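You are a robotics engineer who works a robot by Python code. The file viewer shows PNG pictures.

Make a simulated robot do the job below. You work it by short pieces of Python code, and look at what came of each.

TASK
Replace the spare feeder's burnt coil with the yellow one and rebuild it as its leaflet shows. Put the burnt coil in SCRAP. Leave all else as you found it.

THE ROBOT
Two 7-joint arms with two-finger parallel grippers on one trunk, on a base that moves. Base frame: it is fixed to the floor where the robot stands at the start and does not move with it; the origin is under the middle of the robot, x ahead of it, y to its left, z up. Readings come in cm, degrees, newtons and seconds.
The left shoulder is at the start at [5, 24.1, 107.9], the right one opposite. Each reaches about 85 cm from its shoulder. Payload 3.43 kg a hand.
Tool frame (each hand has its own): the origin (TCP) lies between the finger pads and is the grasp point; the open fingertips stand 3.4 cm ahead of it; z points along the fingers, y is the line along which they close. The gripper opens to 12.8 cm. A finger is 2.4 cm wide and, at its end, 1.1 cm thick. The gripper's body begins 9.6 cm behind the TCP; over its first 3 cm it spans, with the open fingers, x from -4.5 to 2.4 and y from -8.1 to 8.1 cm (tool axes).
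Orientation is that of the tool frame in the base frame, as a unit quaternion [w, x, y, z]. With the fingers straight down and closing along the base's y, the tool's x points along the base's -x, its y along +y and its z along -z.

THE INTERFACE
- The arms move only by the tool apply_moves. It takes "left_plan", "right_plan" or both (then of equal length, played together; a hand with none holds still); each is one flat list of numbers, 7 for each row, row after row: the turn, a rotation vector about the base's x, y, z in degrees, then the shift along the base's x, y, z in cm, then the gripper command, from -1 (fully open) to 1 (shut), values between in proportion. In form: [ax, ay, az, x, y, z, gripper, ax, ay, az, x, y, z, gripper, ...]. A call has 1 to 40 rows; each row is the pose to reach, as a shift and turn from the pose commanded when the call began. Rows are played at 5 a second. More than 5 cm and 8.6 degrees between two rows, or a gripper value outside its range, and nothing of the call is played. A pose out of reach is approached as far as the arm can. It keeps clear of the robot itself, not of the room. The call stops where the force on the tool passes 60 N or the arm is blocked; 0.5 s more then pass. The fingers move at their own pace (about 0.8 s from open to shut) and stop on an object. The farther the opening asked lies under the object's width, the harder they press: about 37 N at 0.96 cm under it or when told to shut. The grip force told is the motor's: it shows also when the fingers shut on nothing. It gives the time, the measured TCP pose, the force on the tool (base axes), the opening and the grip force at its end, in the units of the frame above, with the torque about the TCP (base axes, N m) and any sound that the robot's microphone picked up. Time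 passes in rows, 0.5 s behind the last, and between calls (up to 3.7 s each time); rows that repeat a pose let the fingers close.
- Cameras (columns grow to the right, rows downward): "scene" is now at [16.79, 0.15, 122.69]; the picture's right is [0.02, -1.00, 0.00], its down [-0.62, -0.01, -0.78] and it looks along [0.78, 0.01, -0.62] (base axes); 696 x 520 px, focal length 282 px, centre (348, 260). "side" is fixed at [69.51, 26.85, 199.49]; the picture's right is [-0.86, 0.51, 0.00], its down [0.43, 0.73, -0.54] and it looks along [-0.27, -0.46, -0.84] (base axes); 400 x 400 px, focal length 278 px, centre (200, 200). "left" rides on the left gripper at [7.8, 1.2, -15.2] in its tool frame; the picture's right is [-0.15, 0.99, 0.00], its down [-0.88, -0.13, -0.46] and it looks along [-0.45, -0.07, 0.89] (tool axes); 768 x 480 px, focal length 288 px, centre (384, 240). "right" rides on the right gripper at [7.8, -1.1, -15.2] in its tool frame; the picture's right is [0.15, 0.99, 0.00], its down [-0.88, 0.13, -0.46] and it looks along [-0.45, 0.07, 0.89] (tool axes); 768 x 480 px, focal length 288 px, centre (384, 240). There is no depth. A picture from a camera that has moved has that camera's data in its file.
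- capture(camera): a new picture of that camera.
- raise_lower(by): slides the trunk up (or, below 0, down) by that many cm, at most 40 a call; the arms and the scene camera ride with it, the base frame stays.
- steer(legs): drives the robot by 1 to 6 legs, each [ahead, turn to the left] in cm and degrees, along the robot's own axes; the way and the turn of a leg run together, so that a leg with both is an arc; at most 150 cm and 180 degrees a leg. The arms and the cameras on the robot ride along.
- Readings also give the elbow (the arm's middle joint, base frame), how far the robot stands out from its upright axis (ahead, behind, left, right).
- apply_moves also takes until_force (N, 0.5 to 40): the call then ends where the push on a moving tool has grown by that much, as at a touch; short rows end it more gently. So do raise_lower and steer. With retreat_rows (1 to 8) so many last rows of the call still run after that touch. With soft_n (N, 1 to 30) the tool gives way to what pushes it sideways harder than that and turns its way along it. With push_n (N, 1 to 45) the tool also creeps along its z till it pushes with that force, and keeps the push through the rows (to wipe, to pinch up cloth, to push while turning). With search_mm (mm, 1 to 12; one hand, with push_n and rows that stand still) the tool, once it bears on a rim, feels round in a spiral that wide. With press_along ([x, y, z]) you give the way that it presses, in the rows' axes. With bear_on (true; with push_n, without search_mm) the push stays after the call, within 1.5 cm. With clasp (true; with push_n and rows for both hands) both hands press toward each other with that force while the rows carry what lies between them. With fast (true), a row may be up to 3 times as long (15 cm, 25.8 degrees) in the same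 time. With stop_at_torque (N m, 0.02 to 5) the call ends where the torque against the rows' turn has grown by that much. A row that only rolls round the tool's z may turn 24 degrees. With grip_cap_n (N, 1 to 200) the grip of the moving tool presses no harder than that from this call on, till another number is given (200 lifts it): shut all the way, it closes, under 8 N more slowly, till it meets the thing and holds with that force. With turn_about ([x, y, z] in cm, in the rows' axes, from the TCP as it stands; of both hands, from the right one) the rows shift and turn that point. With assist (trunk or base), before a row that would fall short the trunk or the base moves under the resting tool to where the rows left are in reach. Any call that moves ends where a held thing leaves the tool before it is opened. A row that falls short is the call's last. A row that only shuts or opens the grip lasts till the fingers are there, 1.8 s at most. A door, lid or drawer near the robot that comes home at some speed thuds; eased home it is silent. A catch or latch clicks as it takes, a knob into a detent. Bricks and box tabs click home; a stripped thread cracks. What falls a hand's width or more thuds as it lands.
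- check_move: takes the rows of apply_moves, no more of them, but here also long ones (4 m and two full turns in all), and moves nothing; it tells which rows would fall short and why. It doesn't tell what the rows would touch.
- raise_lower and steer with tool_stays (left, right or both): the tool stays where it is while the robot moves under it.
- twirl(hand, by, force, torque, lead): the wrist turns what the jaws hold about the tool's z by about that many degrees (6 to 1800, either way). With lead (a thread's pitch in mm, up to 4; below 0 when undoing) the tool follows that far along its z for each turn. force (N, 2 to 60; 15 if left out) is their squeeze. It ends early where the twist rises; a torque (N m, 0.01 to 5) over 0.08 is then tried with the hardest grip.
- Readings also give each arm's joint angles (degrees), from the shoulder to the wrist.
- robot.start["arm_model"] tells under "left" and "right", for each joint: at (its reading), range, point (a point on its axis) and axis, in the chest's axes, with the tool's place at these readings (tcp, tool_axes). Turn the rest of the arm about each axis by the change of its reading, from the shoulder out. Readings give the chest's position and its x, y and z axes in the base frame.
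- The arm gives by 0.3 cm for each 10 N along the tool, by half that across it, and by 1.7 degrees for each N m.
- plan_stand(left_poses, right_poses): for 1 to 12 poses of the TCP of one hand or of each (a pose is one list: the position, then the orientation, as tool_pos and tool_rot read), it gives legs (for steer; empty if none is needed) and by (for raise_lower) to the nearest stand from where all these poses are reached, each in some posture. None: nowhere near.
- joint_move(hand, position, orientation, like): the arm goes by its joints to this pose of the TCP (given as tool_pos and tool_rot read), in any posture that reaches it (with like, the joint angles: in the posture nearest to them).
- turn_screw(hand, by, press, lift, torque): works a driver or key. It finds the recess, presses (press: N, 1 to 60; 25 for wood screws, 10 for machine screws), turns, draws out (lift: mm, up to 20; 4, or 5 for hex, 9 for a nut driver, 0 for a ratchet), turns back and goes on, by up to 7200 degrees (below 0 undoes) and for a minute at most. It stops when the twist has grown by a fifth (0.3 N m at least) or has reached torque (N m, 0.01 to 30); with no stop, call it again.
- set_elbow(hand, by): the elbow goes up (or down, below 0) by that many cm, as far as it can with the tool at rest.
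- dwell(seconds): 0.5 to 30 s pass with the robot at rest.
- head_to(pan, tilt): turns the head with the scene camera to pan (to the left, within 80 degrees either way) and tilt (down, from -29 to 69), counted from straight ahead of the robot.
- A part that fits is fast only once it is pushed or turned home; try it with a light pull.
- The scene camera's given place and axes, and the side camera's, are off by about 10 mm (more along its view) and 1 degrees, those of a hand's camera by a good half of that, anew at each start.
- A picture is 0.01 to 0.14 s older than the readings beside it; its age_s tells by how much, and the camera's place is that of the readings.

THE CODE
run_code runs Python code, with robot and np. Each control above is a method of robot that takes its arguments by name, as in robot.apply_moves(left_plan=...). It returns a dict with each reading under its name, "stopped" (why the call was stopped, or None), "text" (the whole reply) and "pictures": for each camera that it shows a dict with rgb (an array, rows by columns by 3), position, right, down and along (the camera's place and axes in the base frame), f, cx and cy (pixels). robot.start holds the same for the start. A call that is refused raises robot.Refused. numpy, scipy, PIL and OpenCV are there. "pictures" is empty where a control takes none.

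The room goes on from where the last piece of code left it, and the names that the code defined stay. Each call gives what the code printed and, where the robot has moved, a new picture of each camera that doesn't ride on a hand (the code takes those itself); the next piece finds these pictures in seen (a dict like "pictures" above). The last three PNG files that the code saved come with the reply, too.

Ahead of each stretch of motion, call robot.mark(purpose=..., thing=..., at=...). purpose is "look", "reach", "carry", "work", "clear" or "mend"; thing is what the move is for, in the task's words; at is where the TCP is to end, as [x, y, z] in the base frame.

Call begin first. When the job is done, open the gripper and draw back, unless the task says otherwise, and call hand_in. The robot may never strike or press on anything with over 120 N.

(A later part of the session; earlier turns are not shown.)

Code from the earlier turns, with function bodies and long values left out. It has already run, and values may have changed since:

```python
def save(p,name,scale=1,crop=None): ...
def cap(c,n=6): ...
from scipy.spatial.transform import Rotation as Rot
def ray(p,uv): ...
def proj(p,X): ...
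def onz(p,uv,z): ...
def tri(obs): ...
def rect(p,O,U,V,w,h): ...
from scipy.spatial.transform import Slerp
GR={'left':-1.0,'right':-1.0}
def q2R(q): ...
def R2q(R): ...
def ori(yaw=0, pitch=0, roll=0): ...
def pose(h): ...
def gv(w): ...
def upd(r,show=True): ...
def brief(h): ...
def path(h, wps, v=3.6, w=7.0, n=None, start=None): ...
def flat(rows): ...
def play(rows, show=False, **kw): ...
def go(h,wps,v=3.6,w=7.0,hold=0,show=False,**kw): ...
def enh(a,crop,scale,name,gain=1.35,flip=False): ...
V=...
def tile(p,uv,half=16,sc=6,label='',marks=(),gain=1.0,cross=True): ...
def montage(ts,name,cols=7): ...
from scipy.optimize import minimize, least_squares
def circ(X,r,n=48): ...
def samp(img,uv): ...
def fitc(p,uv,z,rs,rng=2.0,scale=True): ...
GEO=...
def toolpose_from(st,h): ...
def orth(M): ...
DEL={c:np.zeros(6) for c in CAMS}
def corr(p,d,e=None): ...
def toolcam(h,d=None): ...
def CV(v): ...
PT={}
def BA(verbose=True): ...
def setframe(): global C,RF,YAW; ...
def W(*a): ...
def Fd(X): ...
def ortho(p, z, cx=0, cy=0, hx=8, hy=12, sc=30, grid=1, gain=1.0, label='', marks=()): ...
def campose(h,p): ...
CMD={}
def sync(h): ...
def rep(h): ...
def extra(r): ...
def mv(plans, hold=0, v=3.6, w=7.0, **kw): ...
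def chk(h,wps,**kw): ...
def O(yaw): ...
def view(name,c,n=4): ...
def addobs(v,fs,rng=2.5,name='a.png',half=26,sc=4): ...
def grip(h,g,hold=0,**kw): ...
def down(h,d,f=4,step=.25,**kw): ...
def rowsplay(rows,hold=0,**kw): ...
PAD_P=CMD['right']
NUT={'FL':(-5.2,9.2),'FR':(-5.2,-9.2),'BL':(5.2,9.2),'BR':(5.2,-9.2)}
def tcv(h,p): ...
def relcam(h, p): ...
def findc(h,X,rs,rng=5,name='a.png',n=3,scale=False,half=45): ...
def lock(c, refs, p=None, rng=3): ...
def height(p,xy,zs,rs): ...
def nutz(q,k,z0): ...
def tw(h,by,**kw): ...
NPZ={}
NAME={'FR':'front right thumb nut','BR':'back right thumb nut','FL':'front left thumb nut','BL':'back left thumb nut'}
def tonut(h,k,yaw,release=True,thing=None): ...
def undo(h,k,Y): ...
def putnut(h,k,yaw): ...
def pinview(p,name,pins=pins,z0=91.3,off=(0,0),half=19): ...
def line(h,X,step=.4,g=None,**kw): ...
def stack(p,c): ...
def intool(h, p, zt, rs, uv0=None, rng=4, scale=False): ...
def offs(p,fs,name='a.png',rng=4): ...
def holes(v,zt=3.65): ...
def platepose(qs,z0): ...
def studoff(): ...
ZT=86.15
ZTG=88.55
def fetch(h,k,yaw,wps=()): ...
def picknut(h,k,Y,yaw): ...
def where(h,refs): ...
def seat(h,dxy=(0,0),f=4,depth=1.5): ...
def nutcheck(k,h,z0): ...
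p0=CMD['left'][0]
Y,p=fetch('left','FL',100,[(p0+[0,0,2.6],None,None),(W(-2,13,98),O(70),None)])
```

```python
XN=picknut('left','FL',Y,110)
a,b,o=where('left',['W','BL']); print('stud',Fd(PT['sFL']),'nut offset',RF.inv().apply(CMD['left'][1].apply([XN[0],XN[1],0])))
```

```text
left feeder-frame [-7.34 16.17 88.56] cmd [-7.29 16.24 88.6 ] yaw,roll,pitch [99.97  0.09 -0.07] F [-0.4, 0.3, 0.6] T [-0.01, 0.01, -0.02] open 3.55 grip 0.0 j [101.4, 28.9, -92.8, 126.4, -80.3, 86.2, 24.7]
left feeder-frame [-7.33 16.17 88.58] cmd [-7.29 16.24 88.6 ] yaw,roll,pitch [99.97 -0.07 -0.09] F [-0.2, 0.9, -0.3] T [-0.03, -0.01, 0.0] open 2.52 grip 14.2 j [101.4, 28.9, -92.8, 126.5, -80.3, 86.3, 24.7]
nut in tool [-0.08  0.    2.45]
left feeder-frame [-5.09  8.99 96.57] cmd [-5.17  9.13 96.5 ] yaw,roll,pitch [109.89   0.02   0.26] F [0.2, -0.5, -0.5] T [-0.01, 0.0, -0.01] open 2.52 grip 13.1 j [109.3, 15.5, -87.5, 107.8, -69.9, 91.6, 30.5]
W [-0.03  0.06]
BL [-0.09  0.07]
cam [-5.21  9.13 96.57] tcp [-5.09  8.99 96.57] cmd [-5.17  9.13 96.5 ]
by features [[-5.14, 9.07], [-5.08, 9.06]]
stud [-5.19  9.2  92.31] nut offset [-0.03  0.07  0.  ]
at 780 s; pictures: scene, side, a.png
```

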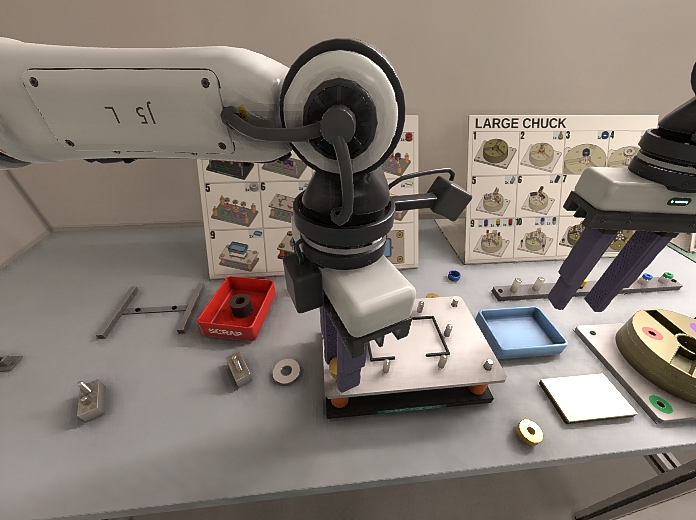

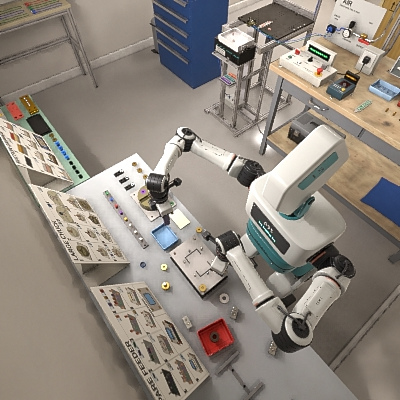

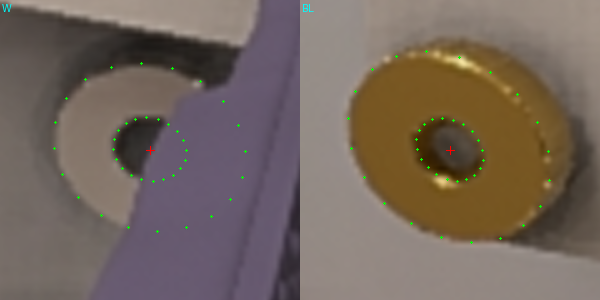

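```python
def seat(h,dxy=(0,0),f=4,depth=1.5):
    d=RF.apply([dxy[0],dxy[1],0]); n=int(depth/.15)
    r=rowsplay({h:[[0,0,0,d[0],d[1],-.15*(i+1),1] for i in range(n)]},until_force=f,grip_cap_n=200)
    view('t',h); X,x,t=intool(h,V['t'][0],2.45,[1.305,.44]); print('nut in tool',X); t.save('a.png')
    return bool(r['stopped']) and 95.3<CMD[h][0][2]<95.78
def screw(h,k):
    robot.mark(purpose='work',thing=NAME[k],at=list(W(*NUT[k],94.9)))
    tot=0
    for i in range(3):
        r=tw(h,1800 if i==0 else 1080,force=15,torque=0.4,lead=1.5); tot+=r['fingers rolled']
        if 'stopped:' in r['text'] or r['stopped'] or tot>2000: break
    nutcheck(k,h,92.62)
ok=seat('left',(-.02,.07)); print(ok)
if ok: screw('left','FL')
```

```text
left feeder-frame [-5.22  9.19 95.43] cmd [-5.24  9.18 95.49] yaw,roll,pitch [109.89  -0.04   0.16] F [-0.3, -0.9, 0.0] T [0.0, -0.04, 0.01] open 2.47 grip 35.3 j [108.4, 15.8, -88.3, 108.9, -71.1, 90.7, 31.0]
  > stopped in row 10 (left hand): the force on the tool changed by as much as was asked; the commanded pose now lies on the row's line, as far along as the tool got
nut in tool [-0.06  0.01  2.45]
True
left feeder-frame [-5.22  9.28 94.9 ] cmd [-5.3   9.3  95.04] yaw,roll,pitch [-70.27  -0.2    0.12] F [-1.2, 1.1, -0.3] T [-0.01, 0.02, 0.01] open 3.9 grip 0.2 j [88.9, 12.8, -69.9, 109.5, -84.0, 108.8, -145.0]
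  > fingers rolled: 1080.0
  > strokes: 7
clock 842.0
left feeder-frame [-5.26  9.17 94.78] cmd [-5.27  9.14 94.89] yaw,roll,pitch [-1.63 -0.1  -0.23] F [-0.2, 0.4, 0.3] T [0.0, 0.0, 0.03] open 3.94 grip 0.0 j [90.7, 13.4, -71.8, 109.5, -82.9, 106.8, -76.8]
  > fingers rolled: 467.0
  > strokes: 6
  > stopped: the twist at the wrist rose to the torque asked for
clock 893.4
lock [-0.   -0.   -0.   -0.   -0.01  0.  ] [ 0.  -0.1 -0.1 -0.   0.1  0.1  0.  -0.1 -0.   0.1]
FL top z 92.6 resid px 0.24
in tool [ 0.09 -0.    2.18]
at 893 s; pictures: scene, side, a.png
```

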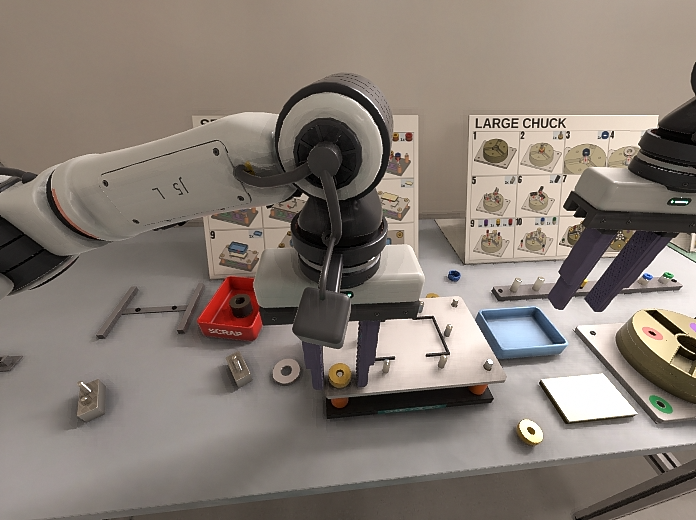

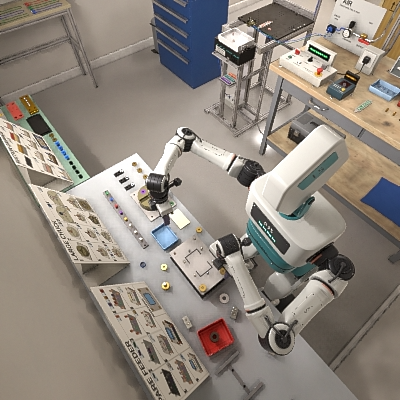

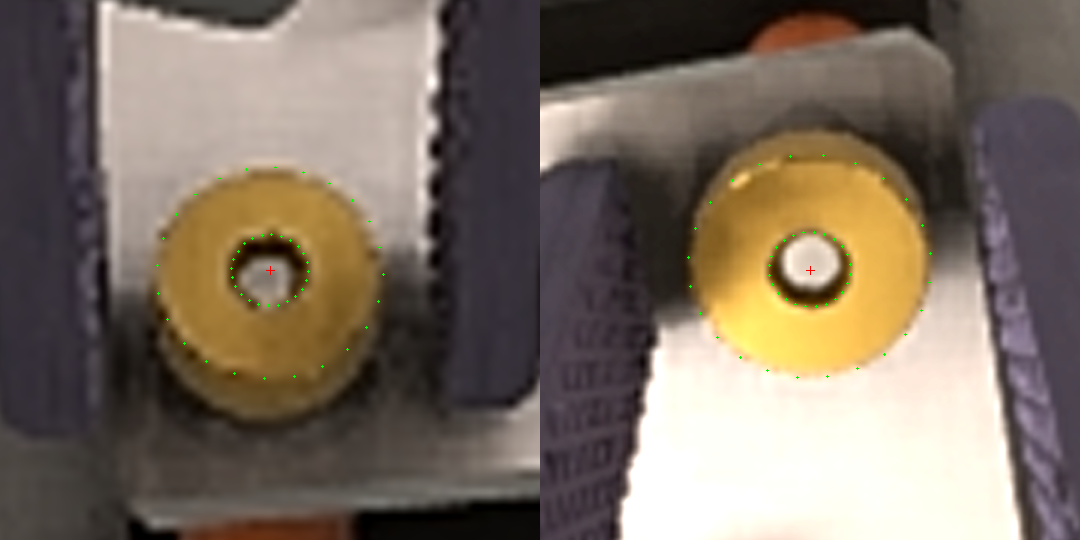

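```python
X=NPZ['BR'][0]; p0=CMD['left'][0]
robot.mark(purpose='reach',thing=NAME['BR'],at=[X[0],X[1],ZTG])
mv({'left':[(p0+[0,0,3],None,None),(W(-4,14,100.5),None,gv(6)),(W(-3,24,103),O(0),-1)],
    'right':[(W(9.5,-11,98.5),O(5),None),([X[0],X[1],96.5],O(10),gv(3.8)),([X[0],X[1],91.2],None,None)]},hold=2)
Y,p=findc('right',np.array([X[0],X[1],ZT]),[1.305,.44])
```

```text
left feeder-frame [ -2.93  23.97 103.18] cmd [ -3.  24. 103.] yaw,roll,pitch [ 0.2   0.12 -0.11] F [-0.3, 0.6, -0.3] T [-0.01, 0.0, -0.01] open 12.77 grip 0.0 j [113.7, 42.7, -80.6, 116.8, -62.2, 104.0, -93.1]
right feeder-frame [11.28 -9.25 91.29] cmd [11.27 -9.15 91.2 ] yaw,roll,pitch [ 9.78 -0.41  0.4 ] F [-0.5, 0.2, -0.1] T [0.02, 0.01, 0.0] open 3.8 grip 0.0 j [100.7, 29.7, -94.8, 81.9, -81.4, 91.8, -145.5]
found [11.3  -8.93 86.15] off [0.03 0.22 0.  ] scale 1.0
at 896 s; pictures: scene, side, a.png
```

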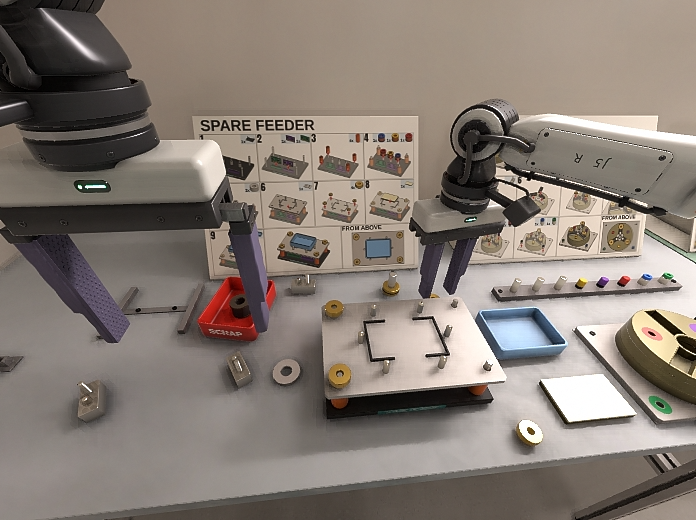

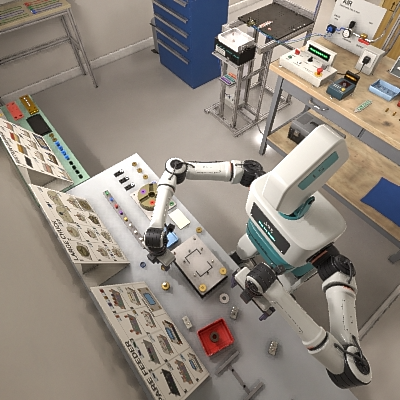

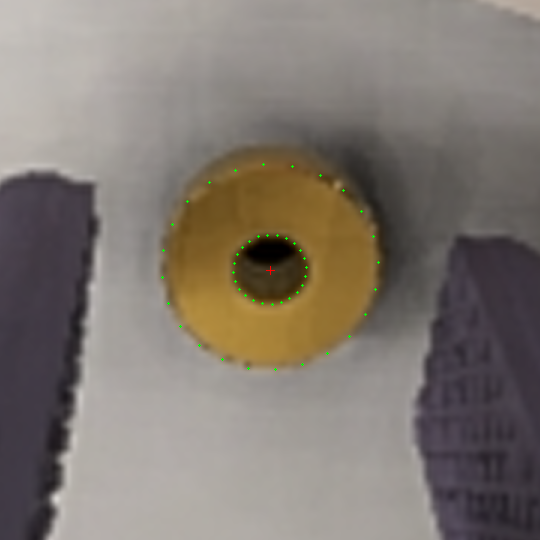

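```python
old=CMD['right']; sync('right'); Rn=Slerp([0,1],Rot.concatenate([old[1],CMD['right'][1]]))([.7])[0]; print((Rn*old[1].inv()).as_rotvec(degrees=True)); CMD['right']=(old[0],Rn)
def picknut(h,k,Y,yaw,yaw0=None):
    mv({h:[([Y[0],Y[1],ZTG+.05],None if yaw0 is None else O(yaw0),gv(3.5))]},v=1.5,hold=1)
    grip(h,1,hold=1,grip_cap_n=15)
    view('t',h); X,x,t=intool(h,V['t'][0],2.45,[1.305,.44]); print('nut in tool',X)
    S_=PT['s'+k]; Rt=O(yaw); T=np.array([S_[0],S_[1],96.5])-Rt.apply([X[0],X[1]*.5,0])
    robot.mark(purpose='carry',thing=NAME[k],at=[T[0],T[1],95.6])
    p0=CMD[h][0]
    mv({h:[(p0+[0,0,4],None,None),(np.r_[p0[:2]+.2*(T-p0)[:2],97.2],None,None),(T+[0,0,1.2],Rt,None),(T,None,None)]},v=3,hold=2)
    return X
XN=picknut('right','BR',Y,10,10)
a,b,o=where('right',['SB','BL','sFR']); print('stud',Fd(PT['sBR']),'nut offset',RF.inv().apply(CMD['right'][1].apply([XN[0],XN[1],0])))
```

```text
[-0.17 -0.36 -0.14]
right feeder-frame [11.46 -9.01 88.61] cmd [11.3  -8.93 88.6 ] yaw,roll,pitch [ 9.9  -0.21 -0.15] F [0.7, 0.4, -0.1] T [-0.02, -0.04, 0.0] open 3.5 grip 0.1 j [98.1, 29.2, -95.7, 81.5, -82.9, 89.7, -145.5]
right feeder-frame [11.47 -9.01 88.59] cmd [11.3  -8.93 88.6 ] yaw,roll,pitch [10.35 -0.19 -0.26] F [0.5, -0.2, -0.3] T [-0.01, 0.0, -0.02] open 2.52 grip 14.8 j [98.1, 29.2, -95.7, 81.5, -82.9, 89.7, -146.0]
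nut in tool [0.06 0.05 2.45]
right feeder-frame [ 5.34 -9.44 96.59] cmd [ 5.26 -9.24 96.5 ] yaw,roll,pitch [10.35 -0.32 -0.17] F [0.4, 0.4, -0.2] T [0.02, -0.03, -0.01] open 2.52 grip 14.0 j [106.7, 36.1, -91.6, 94.7, -75.9, 97.4, -138.6]
SB [-0.37  0.25]
BL [-0.15  0.28]
sFR [0.03 0.2 ]
cam [ 5.58 -9.41 96.56] tcp [ 5.34 -9.44 96.59] cmd [ 5.26 -9.24 96.5 ]
by features [[5.63, -9.48], [5.4, -9.51], [5.23, -9.43]]
stud [ 5.19 -9.22 92.28] nut offset [-0.07  0.04  0.  ]
at 901 s; pictures: scene, side, a.png
```

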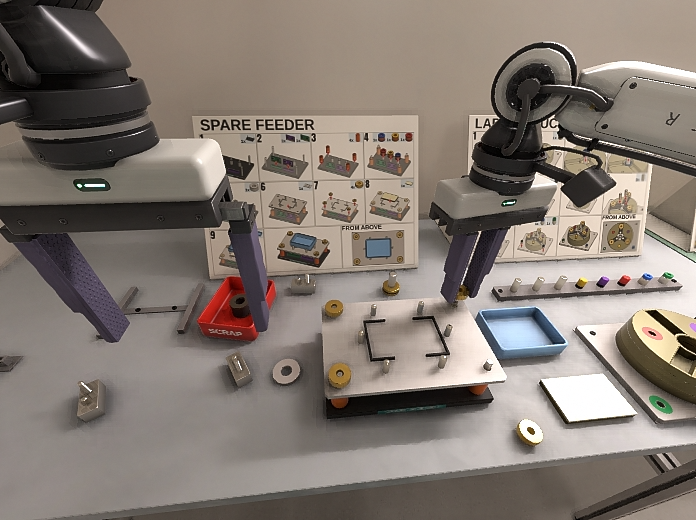

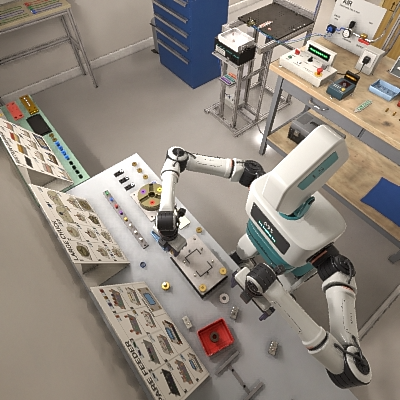

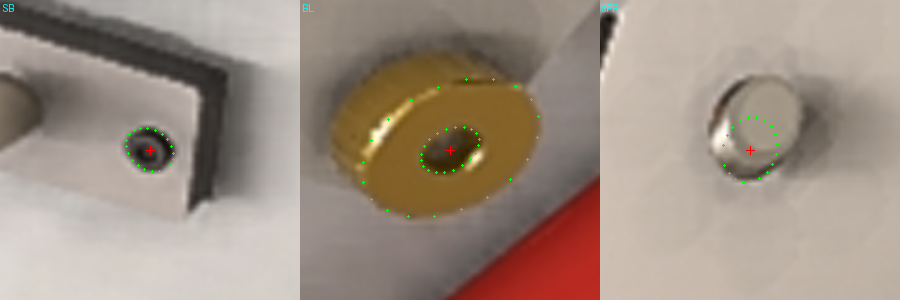

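```python
def solvepose(h,p,obs):
    a,Ra=campose(h,p); b,Rb=pose(h); P0=(a+b)/2; R0=Rot.concatenate([Ra,Rb]).mean(); t=toolcam(h)
    def camof(e):
        R=Rot.from_rotvec(e[3:],degrees=True)*R0; q=dict(p); q.update(position=P0+e[:3]+R.apply(t['position']),right=R.apply(t['right']),down=R.apply(t['down']),along=R.apply(t['along'])); return q,R
    s=least_squares(lambda e:np.r_[np.concatenate([(proj(camof(e)[0],PT[f])-uv)/.5 for f,uv in obs.items()]),e/np.array([.07]*3+[.15]*3)],np.zeros(6),loss='soft_l1')
    print('pose',Fd(P0+s.x[:3]),'resid px',np.round(s.fun[:-6]*.5,1)); return P0+s.x[:3],camof(s.x)[1],camof(s.x)[0]
def picks(h,p,fs,hint={},rng=2.5,name='a.png'):
    q=corr(p,DEL[h]); out={};ts=[]
    for f in fs:
        x=fitc(q,hint.get(f,proj(q,PT[f])),PT[f][2],GEO[f][1],rng=rng,scale=False); out[f]=x[:2]; X=onz(q,x[:2],PT[f][2])
        ts.append(tile(q,x[:2],half=25,sc=6,label=f,marks=[proj(q,circ(X,r,20)) for r in GEO[f][1]]))
    montage(ts,name,4); return out
p=V['t'][0]; q=relcam('right',p)
u=proj(q,PT['sFR']+RF.apply([.03,.2,0]))+[3.5,-7]
ob=picks('right',p,['SB','BL','sFR'],{'sFR':u},rng=1.5)
Pn,Rn,_=solvepose('right',p,ob); print('nut at',Fd(Pn+Rn.apply([XN[0],XN[1],3.6])))
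q=lock('scene',['W','CG','CR','CB','H1','FL','BL']); ql=lock('left',['W','FL','BL'])
Xn=Pn+Rn.apply([XN[0],XN[1],2.45])
montage([tile(k,proj(k,Xn),half=25,sc=10,cross=False,marks=[proj(k,circ(Xn,1.3,24)),proj(k,circ(Xn-[0,0,1.22],1.3,24)),proj(k,circ(PT['sBR'],.29,12))]) for k in (q,ql)],'b.png',2)
```

```text
pose [ 5.56 -9.43 96.53] resid px [-0.  -0.3  0.2 -0.1 -0.2  0.4]
nut at [ 5.48 -9.42 92.93]
lock [ 0.   -0.02 -0.    0.01 -0.01  0.  ] [-0.  -0.  -0.   0.   0.   0.1 -0.  -0.1 -0.   0.1  0.   0.   0.1 -0.1]
lock [ 0.05  0.   -0.03  0.07 -0.03 -0.04] [ 0.3  0.   0.1  0.4 -4.  -2.1]
at 901 s; pictures: a.png, b.png
```

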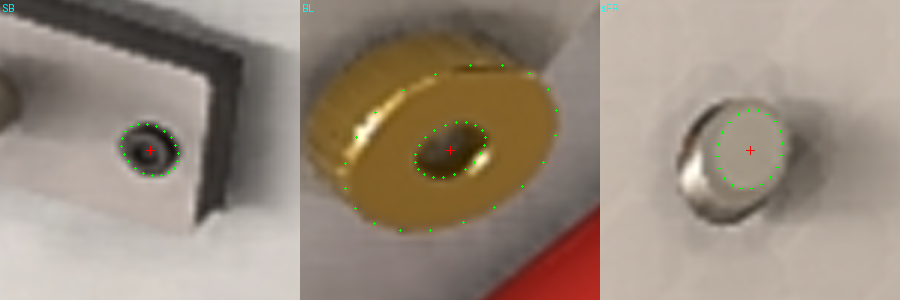

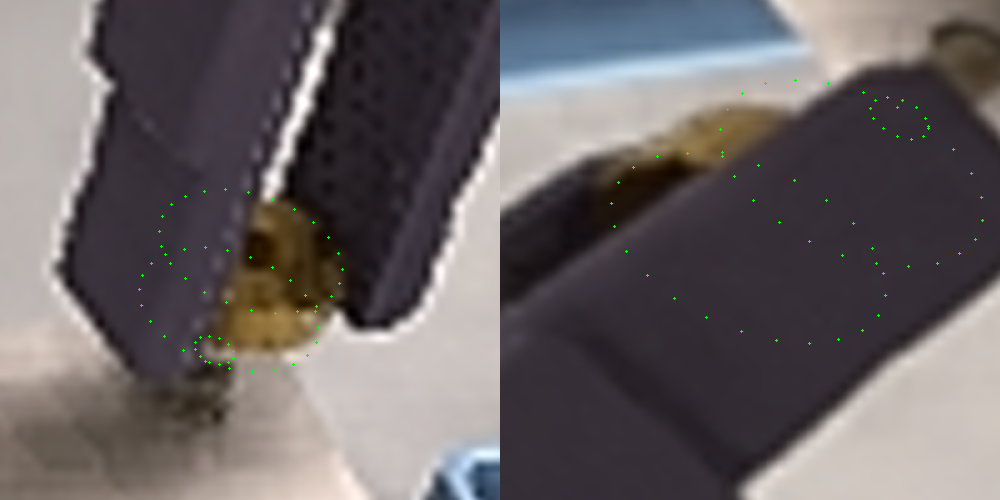

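```python
def nudge(h,dx,dy,dz=0): return rowsplay({h:[[0,0,0,*RF.apply([dx,dy,dz]),GR[h]]]},hold=2)
def renut(h,k,fs,ob_prev=None,shift=None,rng=2.5):
    p=cap(h,3); V['t']=(p,h); ob=picks(h,p,fs,rng=rng); Pn,Rn,_=solvepose(h,p,ob)
    n=Fd(Pn+Rn.apply([XN[0],XN[1],3.6])); e=Fd(PT['s'+k])[:2]-n[:2]; print('nut at',n,'to go',e); return e
nudge('right',-.25,.17,-.1)
e=renut('right','BR',['SB','BL','sFR'])
```

```text
right feeder-frame [ 5.14 -9.13 96.46] cmd [ 5.01 -9.07 96.4 ] yaw,roll,pitch [10.35 -0.32 -0.17] F [1.5, -0.5, -0.6] T [-0.02, 0.01, 0.01] open 2.52 grip 14.5 j [106.6, 36.2, -91.6, 95.5, -75.9, 97.3, -138.0]
pose [ 5.28 -9.16 96.39] resid px [-0.9 -0.2  0.1 -0.5  0.3  1.7]
nut at [ 5.2  -9.15 92.79] to go [-0.01 -0.07]
at 901 s; pictures: scene, side, a.png
```

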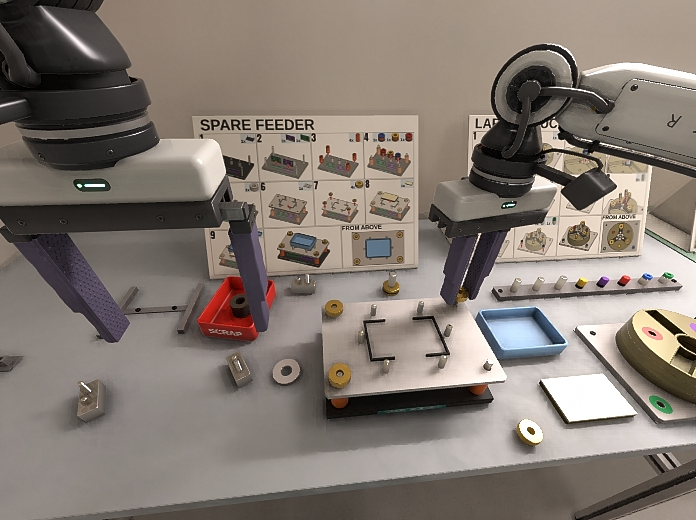

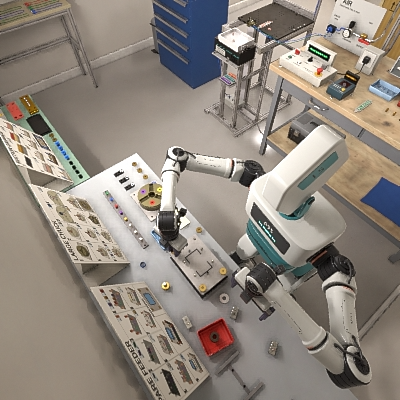

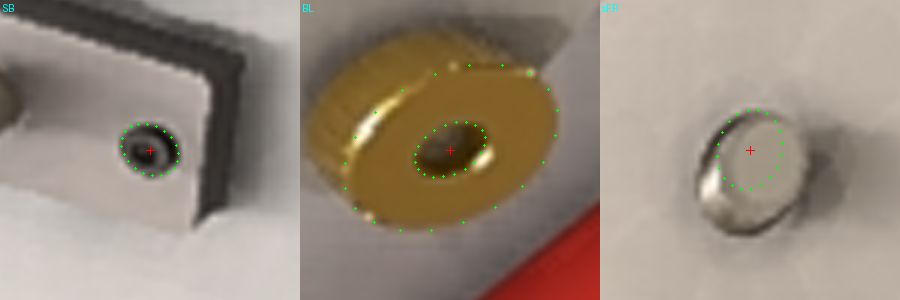

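```python
ok=seat('right',(-.02,-.03)); print(ok)
if ok: screw('right','BR')
```

```text
right feeder-frame [ 5.19 -9.19 95.63] cmd [ 5.2  -9.13 95.54] yaw,roll,pitch [10.24 -0.23 -0.04] F [3.3, 1.0, 0.6] T [0.02, -0.04, 0.04] open 2.49 grip 35.5 j [105.7, 36.5, -91.9, 96.3, -76.8, 96.3, -137.6]
  > stopped in row 8 (right hand): the force on the tool changed by as much as was asked; the commanded pose now lies on the row's line, as far along as the tool got
nut in tool [0.07 0.04 2.45]
True
right feeder-frame [ 5.15 -9.29 95.1 ] cmd [ 5.14 -9.31 95.05] yaw,roll,pitch [62.46  0.13 -0.19] F [-0.1, -0.3, 0.1] T [0.02, -0.03, 0.0] open 3.93 grip 0.1 j [94.0, 35.8, -76.9, 96.5, -84.7, 105.2, 171.7]
  > fingers rolled: 1210.0
  > strokes: 7
clock 964.7
right feeder-frame [ 5.14 -9.18 95.05] cmd [ 5.15 -9.25 95.01] yaw,roll,pitch [-182.44    0.01   -0.23] F [0.2, 1.1, -0.8] T [0.0, 0.02, -0.03] open 3.93 grip 0.0 j [88.6, 34.7, -69.6, 96.9, -89.0, 109.6, 57.0]
  > fingers rolled: 421.0
  > strokes: 6
  > stopped: the twist at the wrist rose to the torque asked for
clock 1016.2
lock [ 0.01 -0.   -0.01 -0.   -0.   -0.  ] [ 0.  -0.1  0.   0.   0.   0.  -0.  -0.1 -0.   0. ]
BR top z 92.59 resid px 0.43
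in tool [0.01 0.05 2.46]
at 1016 s; pictures: scene, side, a.png
```

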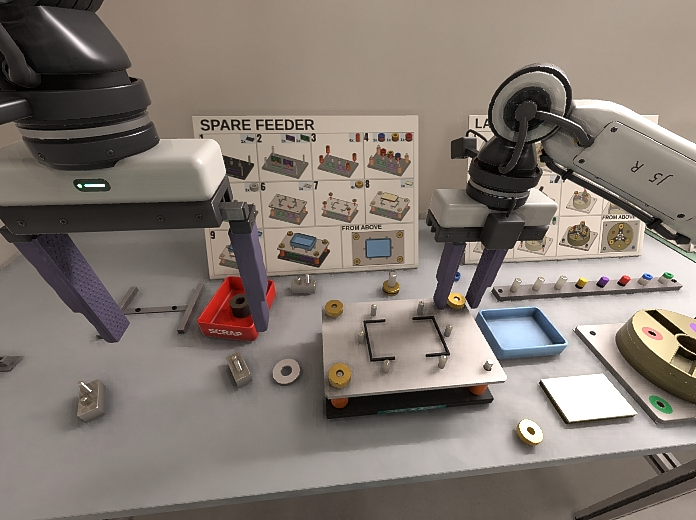

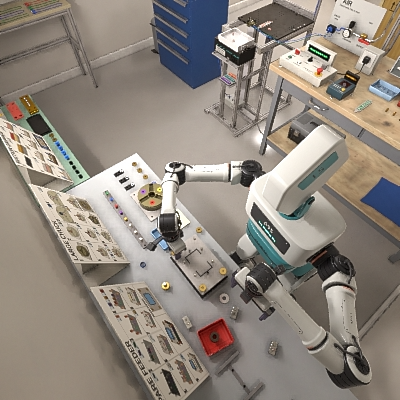

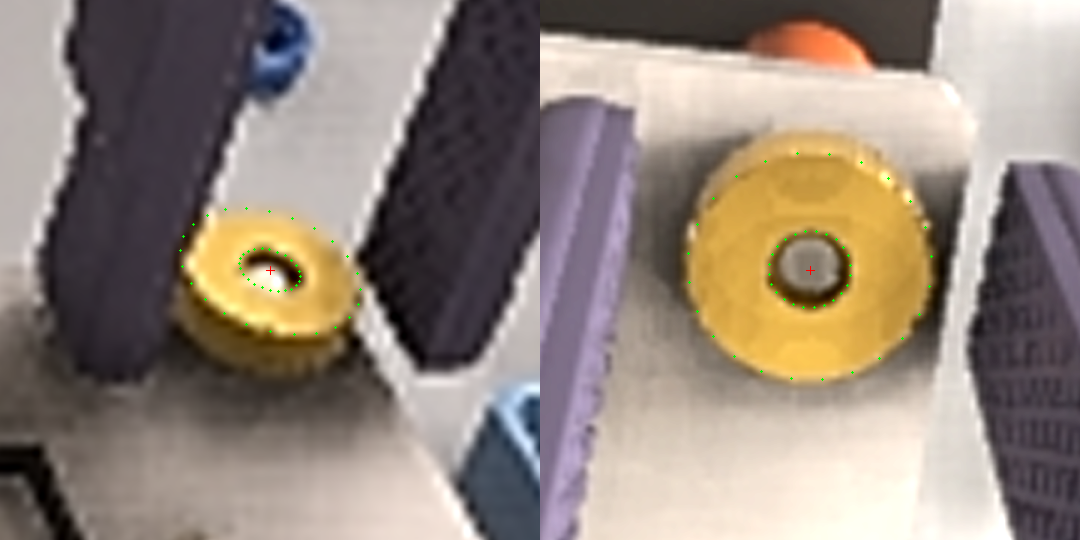

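```python
p0=CMD['right'][0]
robot.mark(purpose='clear',thing=NAME['BR'],at=list(p0+[0,0,3]))
Y,p=fetch('right','FR',-110,[(p0+[0,0,2.6],None,None),(W(-5,-12.5,98),O(-130),None)])
```

```text
right feeder-frame [-11.17 -13.57  91.27] cmd [-11.05 -13.57  91.2 ] yaw,roll,pitch [-109.77   -0.02   -0.16] F [-1.0, -0.4, 0.3] T [0.01, -0.01, 0.0] open 3.83 grip 0.1 j [96.2, 62.5, -82.2, 135.5, -78.4, 97.1, -3.8]
found [-11.03 -13.51  86.15] off [0.01 0.06 0.  ] scale 1.0
at 1020 s; pictures: scene, side, a.png
```

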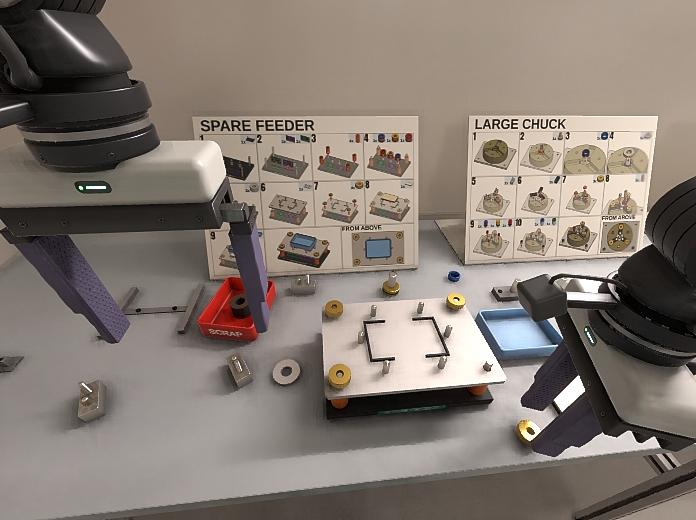

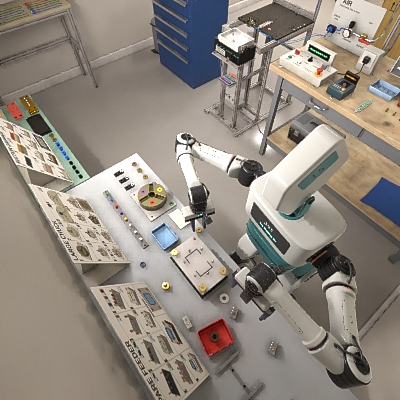

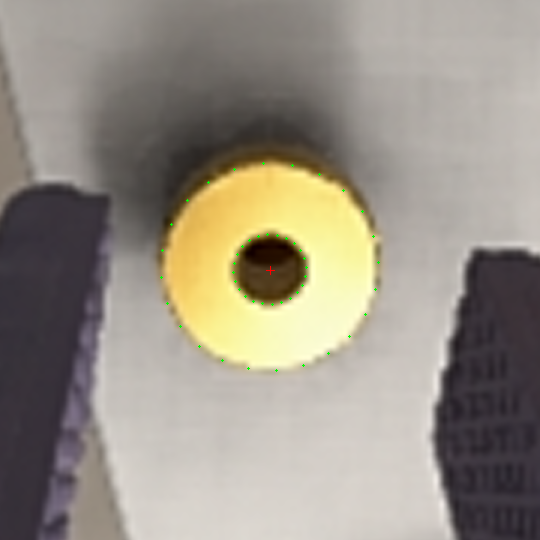

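```python
XN=picknut('right','FR',Y,-90)
e=renut('right','FR',['BR'])
q=lock('scene',['W','CG','CR','CB','H1','FL','BL']); Pn=(campose('right',V['t'][0])[0]+pose('right')[0])/2; print(Fd(Pn))
save(V['t'][0],'r.png',2)
```

```text
right feeder-frame [-10.94 -13.44  88.62] cmd [-11.03 -13.51  88.6 ] yaw,roll,pitch [-109.77   -0.02   -0.16] F [-0.3, -0.1, 0.1] T [0.03, -0.03, -0.02] open 3.5 grip 0.0 j [92.6, 62.6, -84.4, 136.3, -83.4, 94.6, -3.8]
right feeder-frame [-10.95 -13.44  88.63] cmd [-11.03 -13.51  88.6 ] yaw,roll,pitch [-109.77   -0.02   -0.16] F [0.3, 0.1, -0.8] T [0.0, -0.02, 0.01] open 2.48 grip 14.1 j [92.6, 62.6, -84.3, 136.2, -83.3, 94.6, -3.8]
nut in tool [-0.05  0.06  2.45]
right feeder-frame [-5.29 -8.98 96.53] cmd [-5.23 -9.12 96.5 ] yaw,roll,pitch [-89.89  -0.08  -0.09] F [0.2, 0.2, 0.0] T [0.0, 0.0, -0.01] open 2.48 grip 14.6 j [100.1, 46.2, -78.2, 119.9, -74.1, 102.8, -21.5]
pose [-5.2  -8.99 96.49] resid px [ 0.1 -0.1]
nut at [-5.14 -9.04 92.89] to go [-0.06 -0.13]
lock [-0.   -0.02 -0.   -0.   -0.03  0.02] [-0.1  0.  -0.1  0.1 -0.1  0.1  3.6 -0.2 -0.  -0.   0.1 -0.  -0.   0. ]
[-5.23 -9.04 96.48]
at 1025 s; pictures: scene, side, a.png, r.png
```

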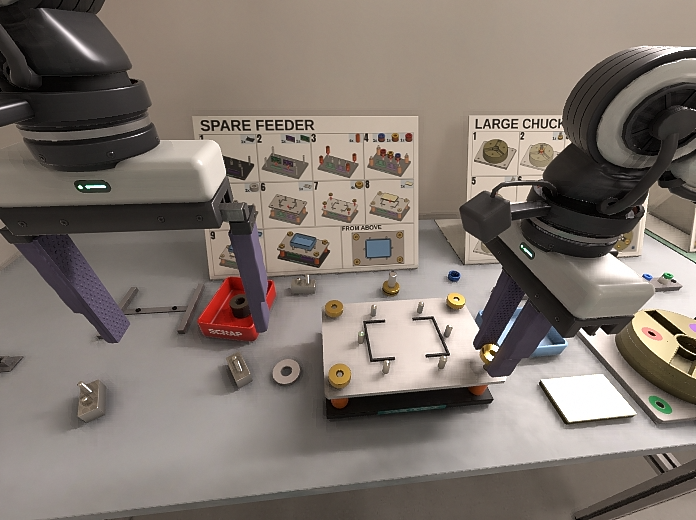

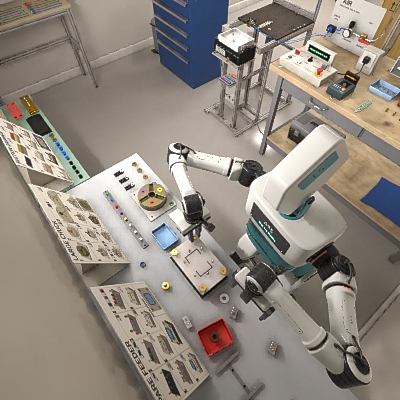

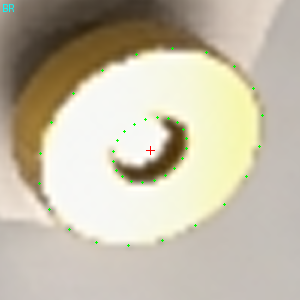

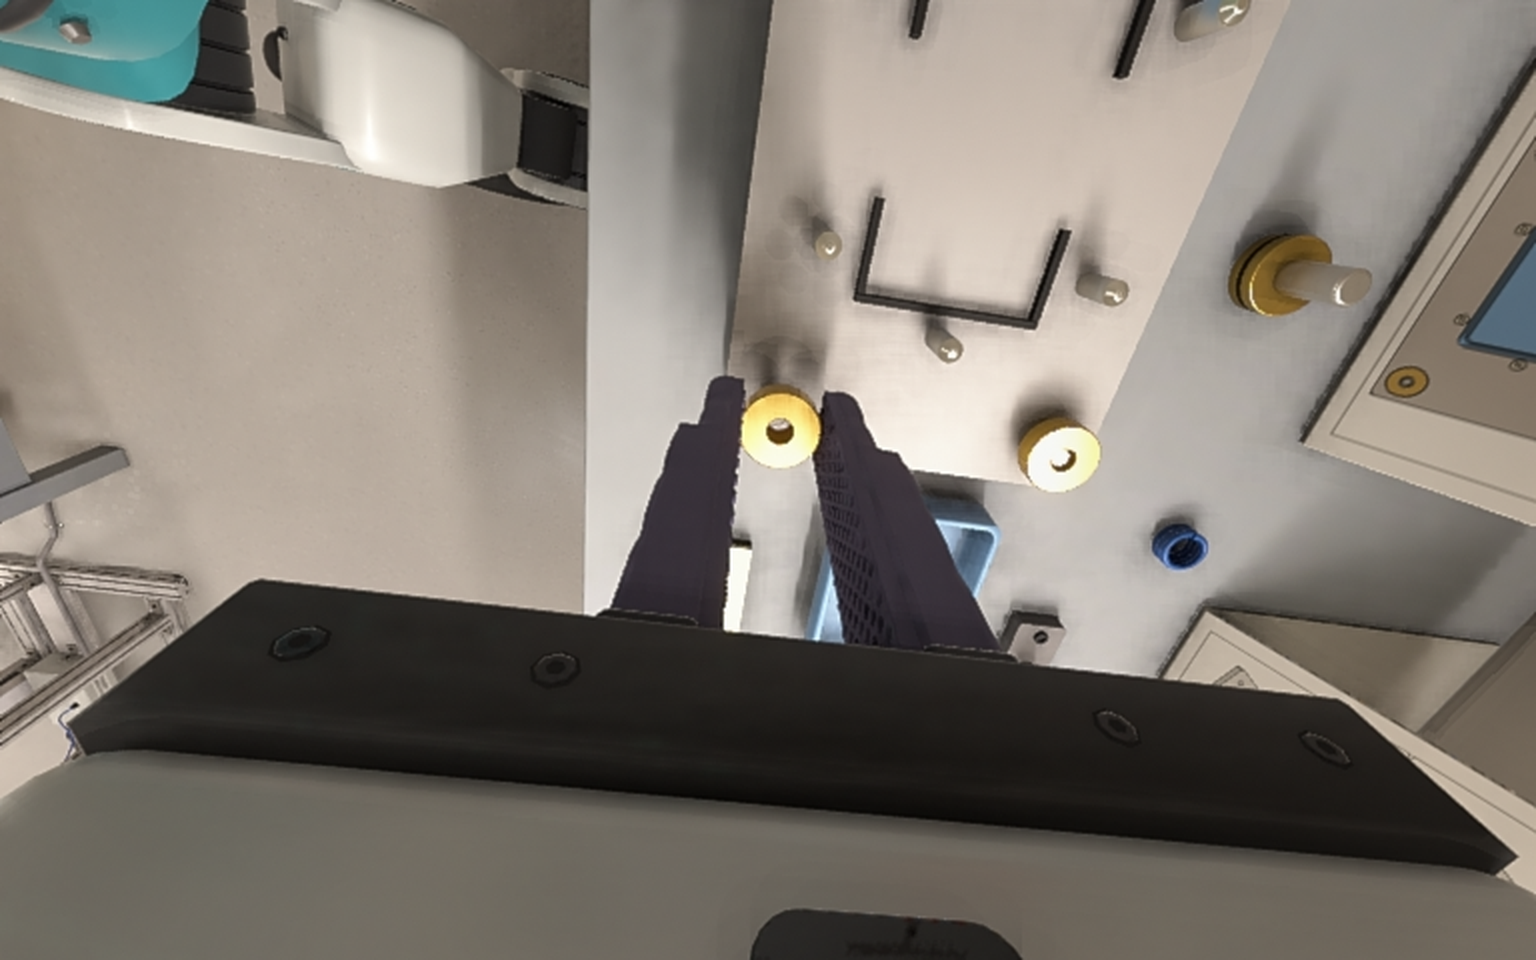

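```python
ok=seat('right',(-.03,-.12)); print(ok)
if ok: screw('right','FR')
```

```text
right feeder-frame [-5.24 -9.09 95.57] cmd [-5.24 -9.18 95.5 ] yaw,roll,pitch [-89.89  -0.08  -0.09] F [0.1, 0.2, 0.1] T [-0.01, 0.01, -0.01] open 2.44 grip 35.9 j [98.8, 46.9, -78.7, 120.8, -75.5, 101.9, -21.7]
  > stopped in row 10 (right hand): the force on the tool changed by as much as was asked; the commanded pose now lies on the row's line, as far along as the tool got
nut in tool [-0.05  0.06  2.45]
True
right feeder-frame [-5.27 -9.08 95.24] cmd [-5.23 -9.16 95.14] yaw,roll,pitch [89.38  0.63  0.36] F [0.0, 0.0, 0.9] T [-0.01, 0.0, -0.03] open 3.86 grip 0.1 j [86.8, 44.4, -65.7, 120.4, -79.6, 110.1, 160.5]
  > fingers rolled: 1080.0
  > strokes: 7
clock 1087.0
right feeder-frame [-5.12 -9.13 94.97] cmd [-5.12 -9.11 95.02] yaw,roll,pitch [-131.8    -0.67    0.04] F [0.4, 0.1, -0.6] T [-0.02, -0.01, 0.02] open 3.86 grip 0.0 j [80.6, 42.1, -58.6, 120.5, -82.4, 115.0, 22.5]
  > fingers rolled: 389.0
  > strokes: 6
  > stopped: the twist at the wrist rose to the torque asked for
clock 1139.2
lock [ 0.01 -0.01 -0.01 -0.01 -0.01  0.01] [ 0.   0.  -0.  -0.  -0.  -0.   0.1  0.1  0.  -0. ]
FR top z 92.18 resid px 0.35
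in tool [-0.28  0.08  2.79]
at 1139 s; pictures: scene, side, a.png
```

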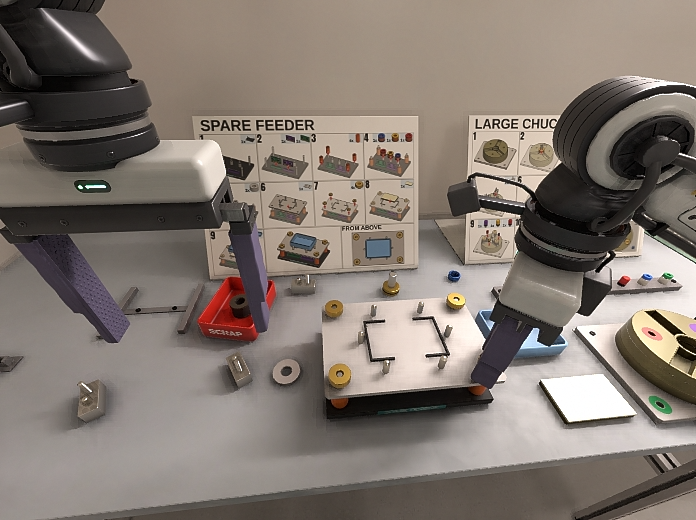

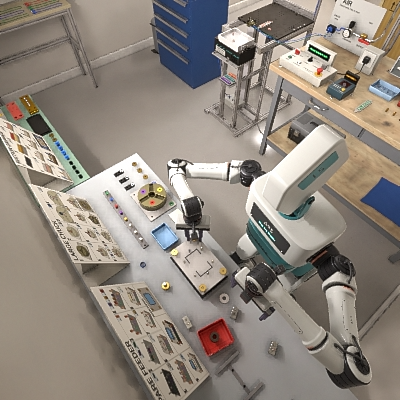

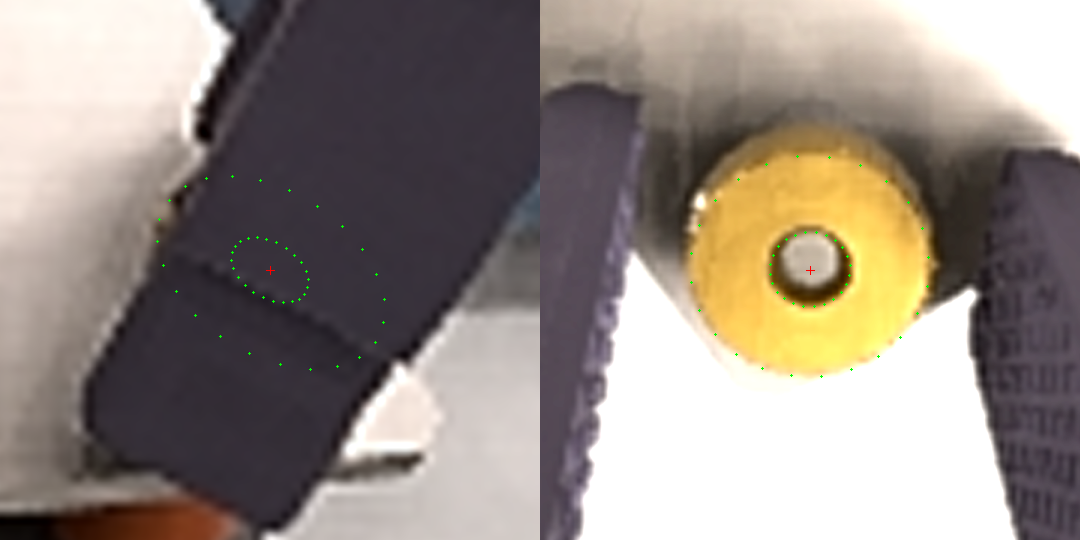

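```python
p0=CMD['right'][0]; X=PAD_P[0]
robot.mark(purpose='reach',thing="spare feeder's pad",at=[X[0],X[1],88.45])
mv({'right':[(p0+[0,0,2.6],None,None),(W(-6.5,-17,97.5),O(-105),gv(6.5)),([X[0],X[1],94],O(-90),gv(7)),([X[0],X[1],91.2],None,None)]},hold=2)
view('S13','scene'); q=lock('scene',['W','CG','CB','H1','H2'],V['S13'][0])
for k in NUT: nutz(q,k,92.62)
save(V['S13'][0],'s.png',6,(300,270,530,430))
view('R21','right'); p=relcam('right',V['R21'][0]); c=Fd(X)
def rectpts(c,hx,hy,yaw,z,n=14,inset=.6):
    t=np.linspace(-1,1,n); R=Rot.from_euler('z',yaw,degrees=True); P_=[];N_=[]
    for s in(-1,1):
        P_+=[[s*hx,u*(hy-inset),0] for u in t]+[[u*(hx-inset),s*hy,0] for u in t]; N_+=[[s,0,0]]*n+[[0,s,0]]*n
    return W(R.apply(P_)+[c[0],c[1],z]),RF.apply(R.apply(N_))
def fitrect(p,c,hx,hy,z,sign=1,rng=.3,name='a.png',inset=.6,free=False,mask=None):
    img=p['rgb'].astype(float)
    def sc(x):
        P_,N_=rectpts(x[:2],hx*(x[3] if free else 1),hy*(x[3] if free else 1),x[2],z,n=24,inset=inset)
        a=samp(img,proj(p,P_-.04*N_));b=samp(img,proj(p,P_+.04*N_)); e=np.sqrt(np.linalg.norm(a-b,axis=1)+1)
        if mask is not None: e=e*mask(Fd(P_)-[x[0],x[1],0])
        return -e.mean()
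    g=np.arange(-rng,rng+.01,.05)
    best=min(((sc([c[0]+a,c[1]+b,w,1]),[c[0]+a,c[1]+b,w,1]) for a in g for b in g for w in(-1,-.5,0,.5,1)),key=lambda t:t[0])[1]
    x=minimize(sc,best,method='Nelder-Mead',options=dict(initial_simplex=np.array(best)+np.vstack([np.zeros(4),np.diag([.03,.03,.3,.005])]),xatol=.003,fatol=1e-4)).x
    k=x[3] if free else 1
    ortho(p,z,cx=c[0],cy=c[1],hx=hx+2,hy=hy+2,sc=70,grid=0,marks=[Fd(rectpts(x[:2],hx*k,hy*k,x[2],z,inset=inset)[0])]).save(name)
    print('rect centre',x[:2],'off',x[:2]-c[:2],'yaw',round(x[2],2),'scale',round(k,3)); return x
xp=fitrect(p,c,2.8,4.8,85.75,free=True)
```

```text
right feeder-frame [ -7.55 -24.15  91.18] cmd [ -7.58 -24.09  91.2 ] yaw,roll,pitch [-90.21  -0.08  -0.09] F [-0.5, 0.2, 0.7] T [-0.02, -0.01, 0.02] open 7.03 grip 0.0 j [88.6, 74.7, -75.4, 122.8, -82.9, 101.4, -48.7]
lock [-0.04  0.03  0.14 -0.14  0.    0.01] [-0.1  0.1  0.7  0.1 -3.8 -2.3 -0.  -0.   0.1 -0. ]
FL top z 92.63 resid px 0.05
FR top z 92.74 resid px 0.83
BL top z 92.62 resid px 0.17
BR top z 92.77 resid px 0.52
rect centre [ -7.52 -23.91] off [0.06 0.17] yaw 0.23 scale 1.009
at 1142 s; pictures: scene, side, s.png, a.png
```

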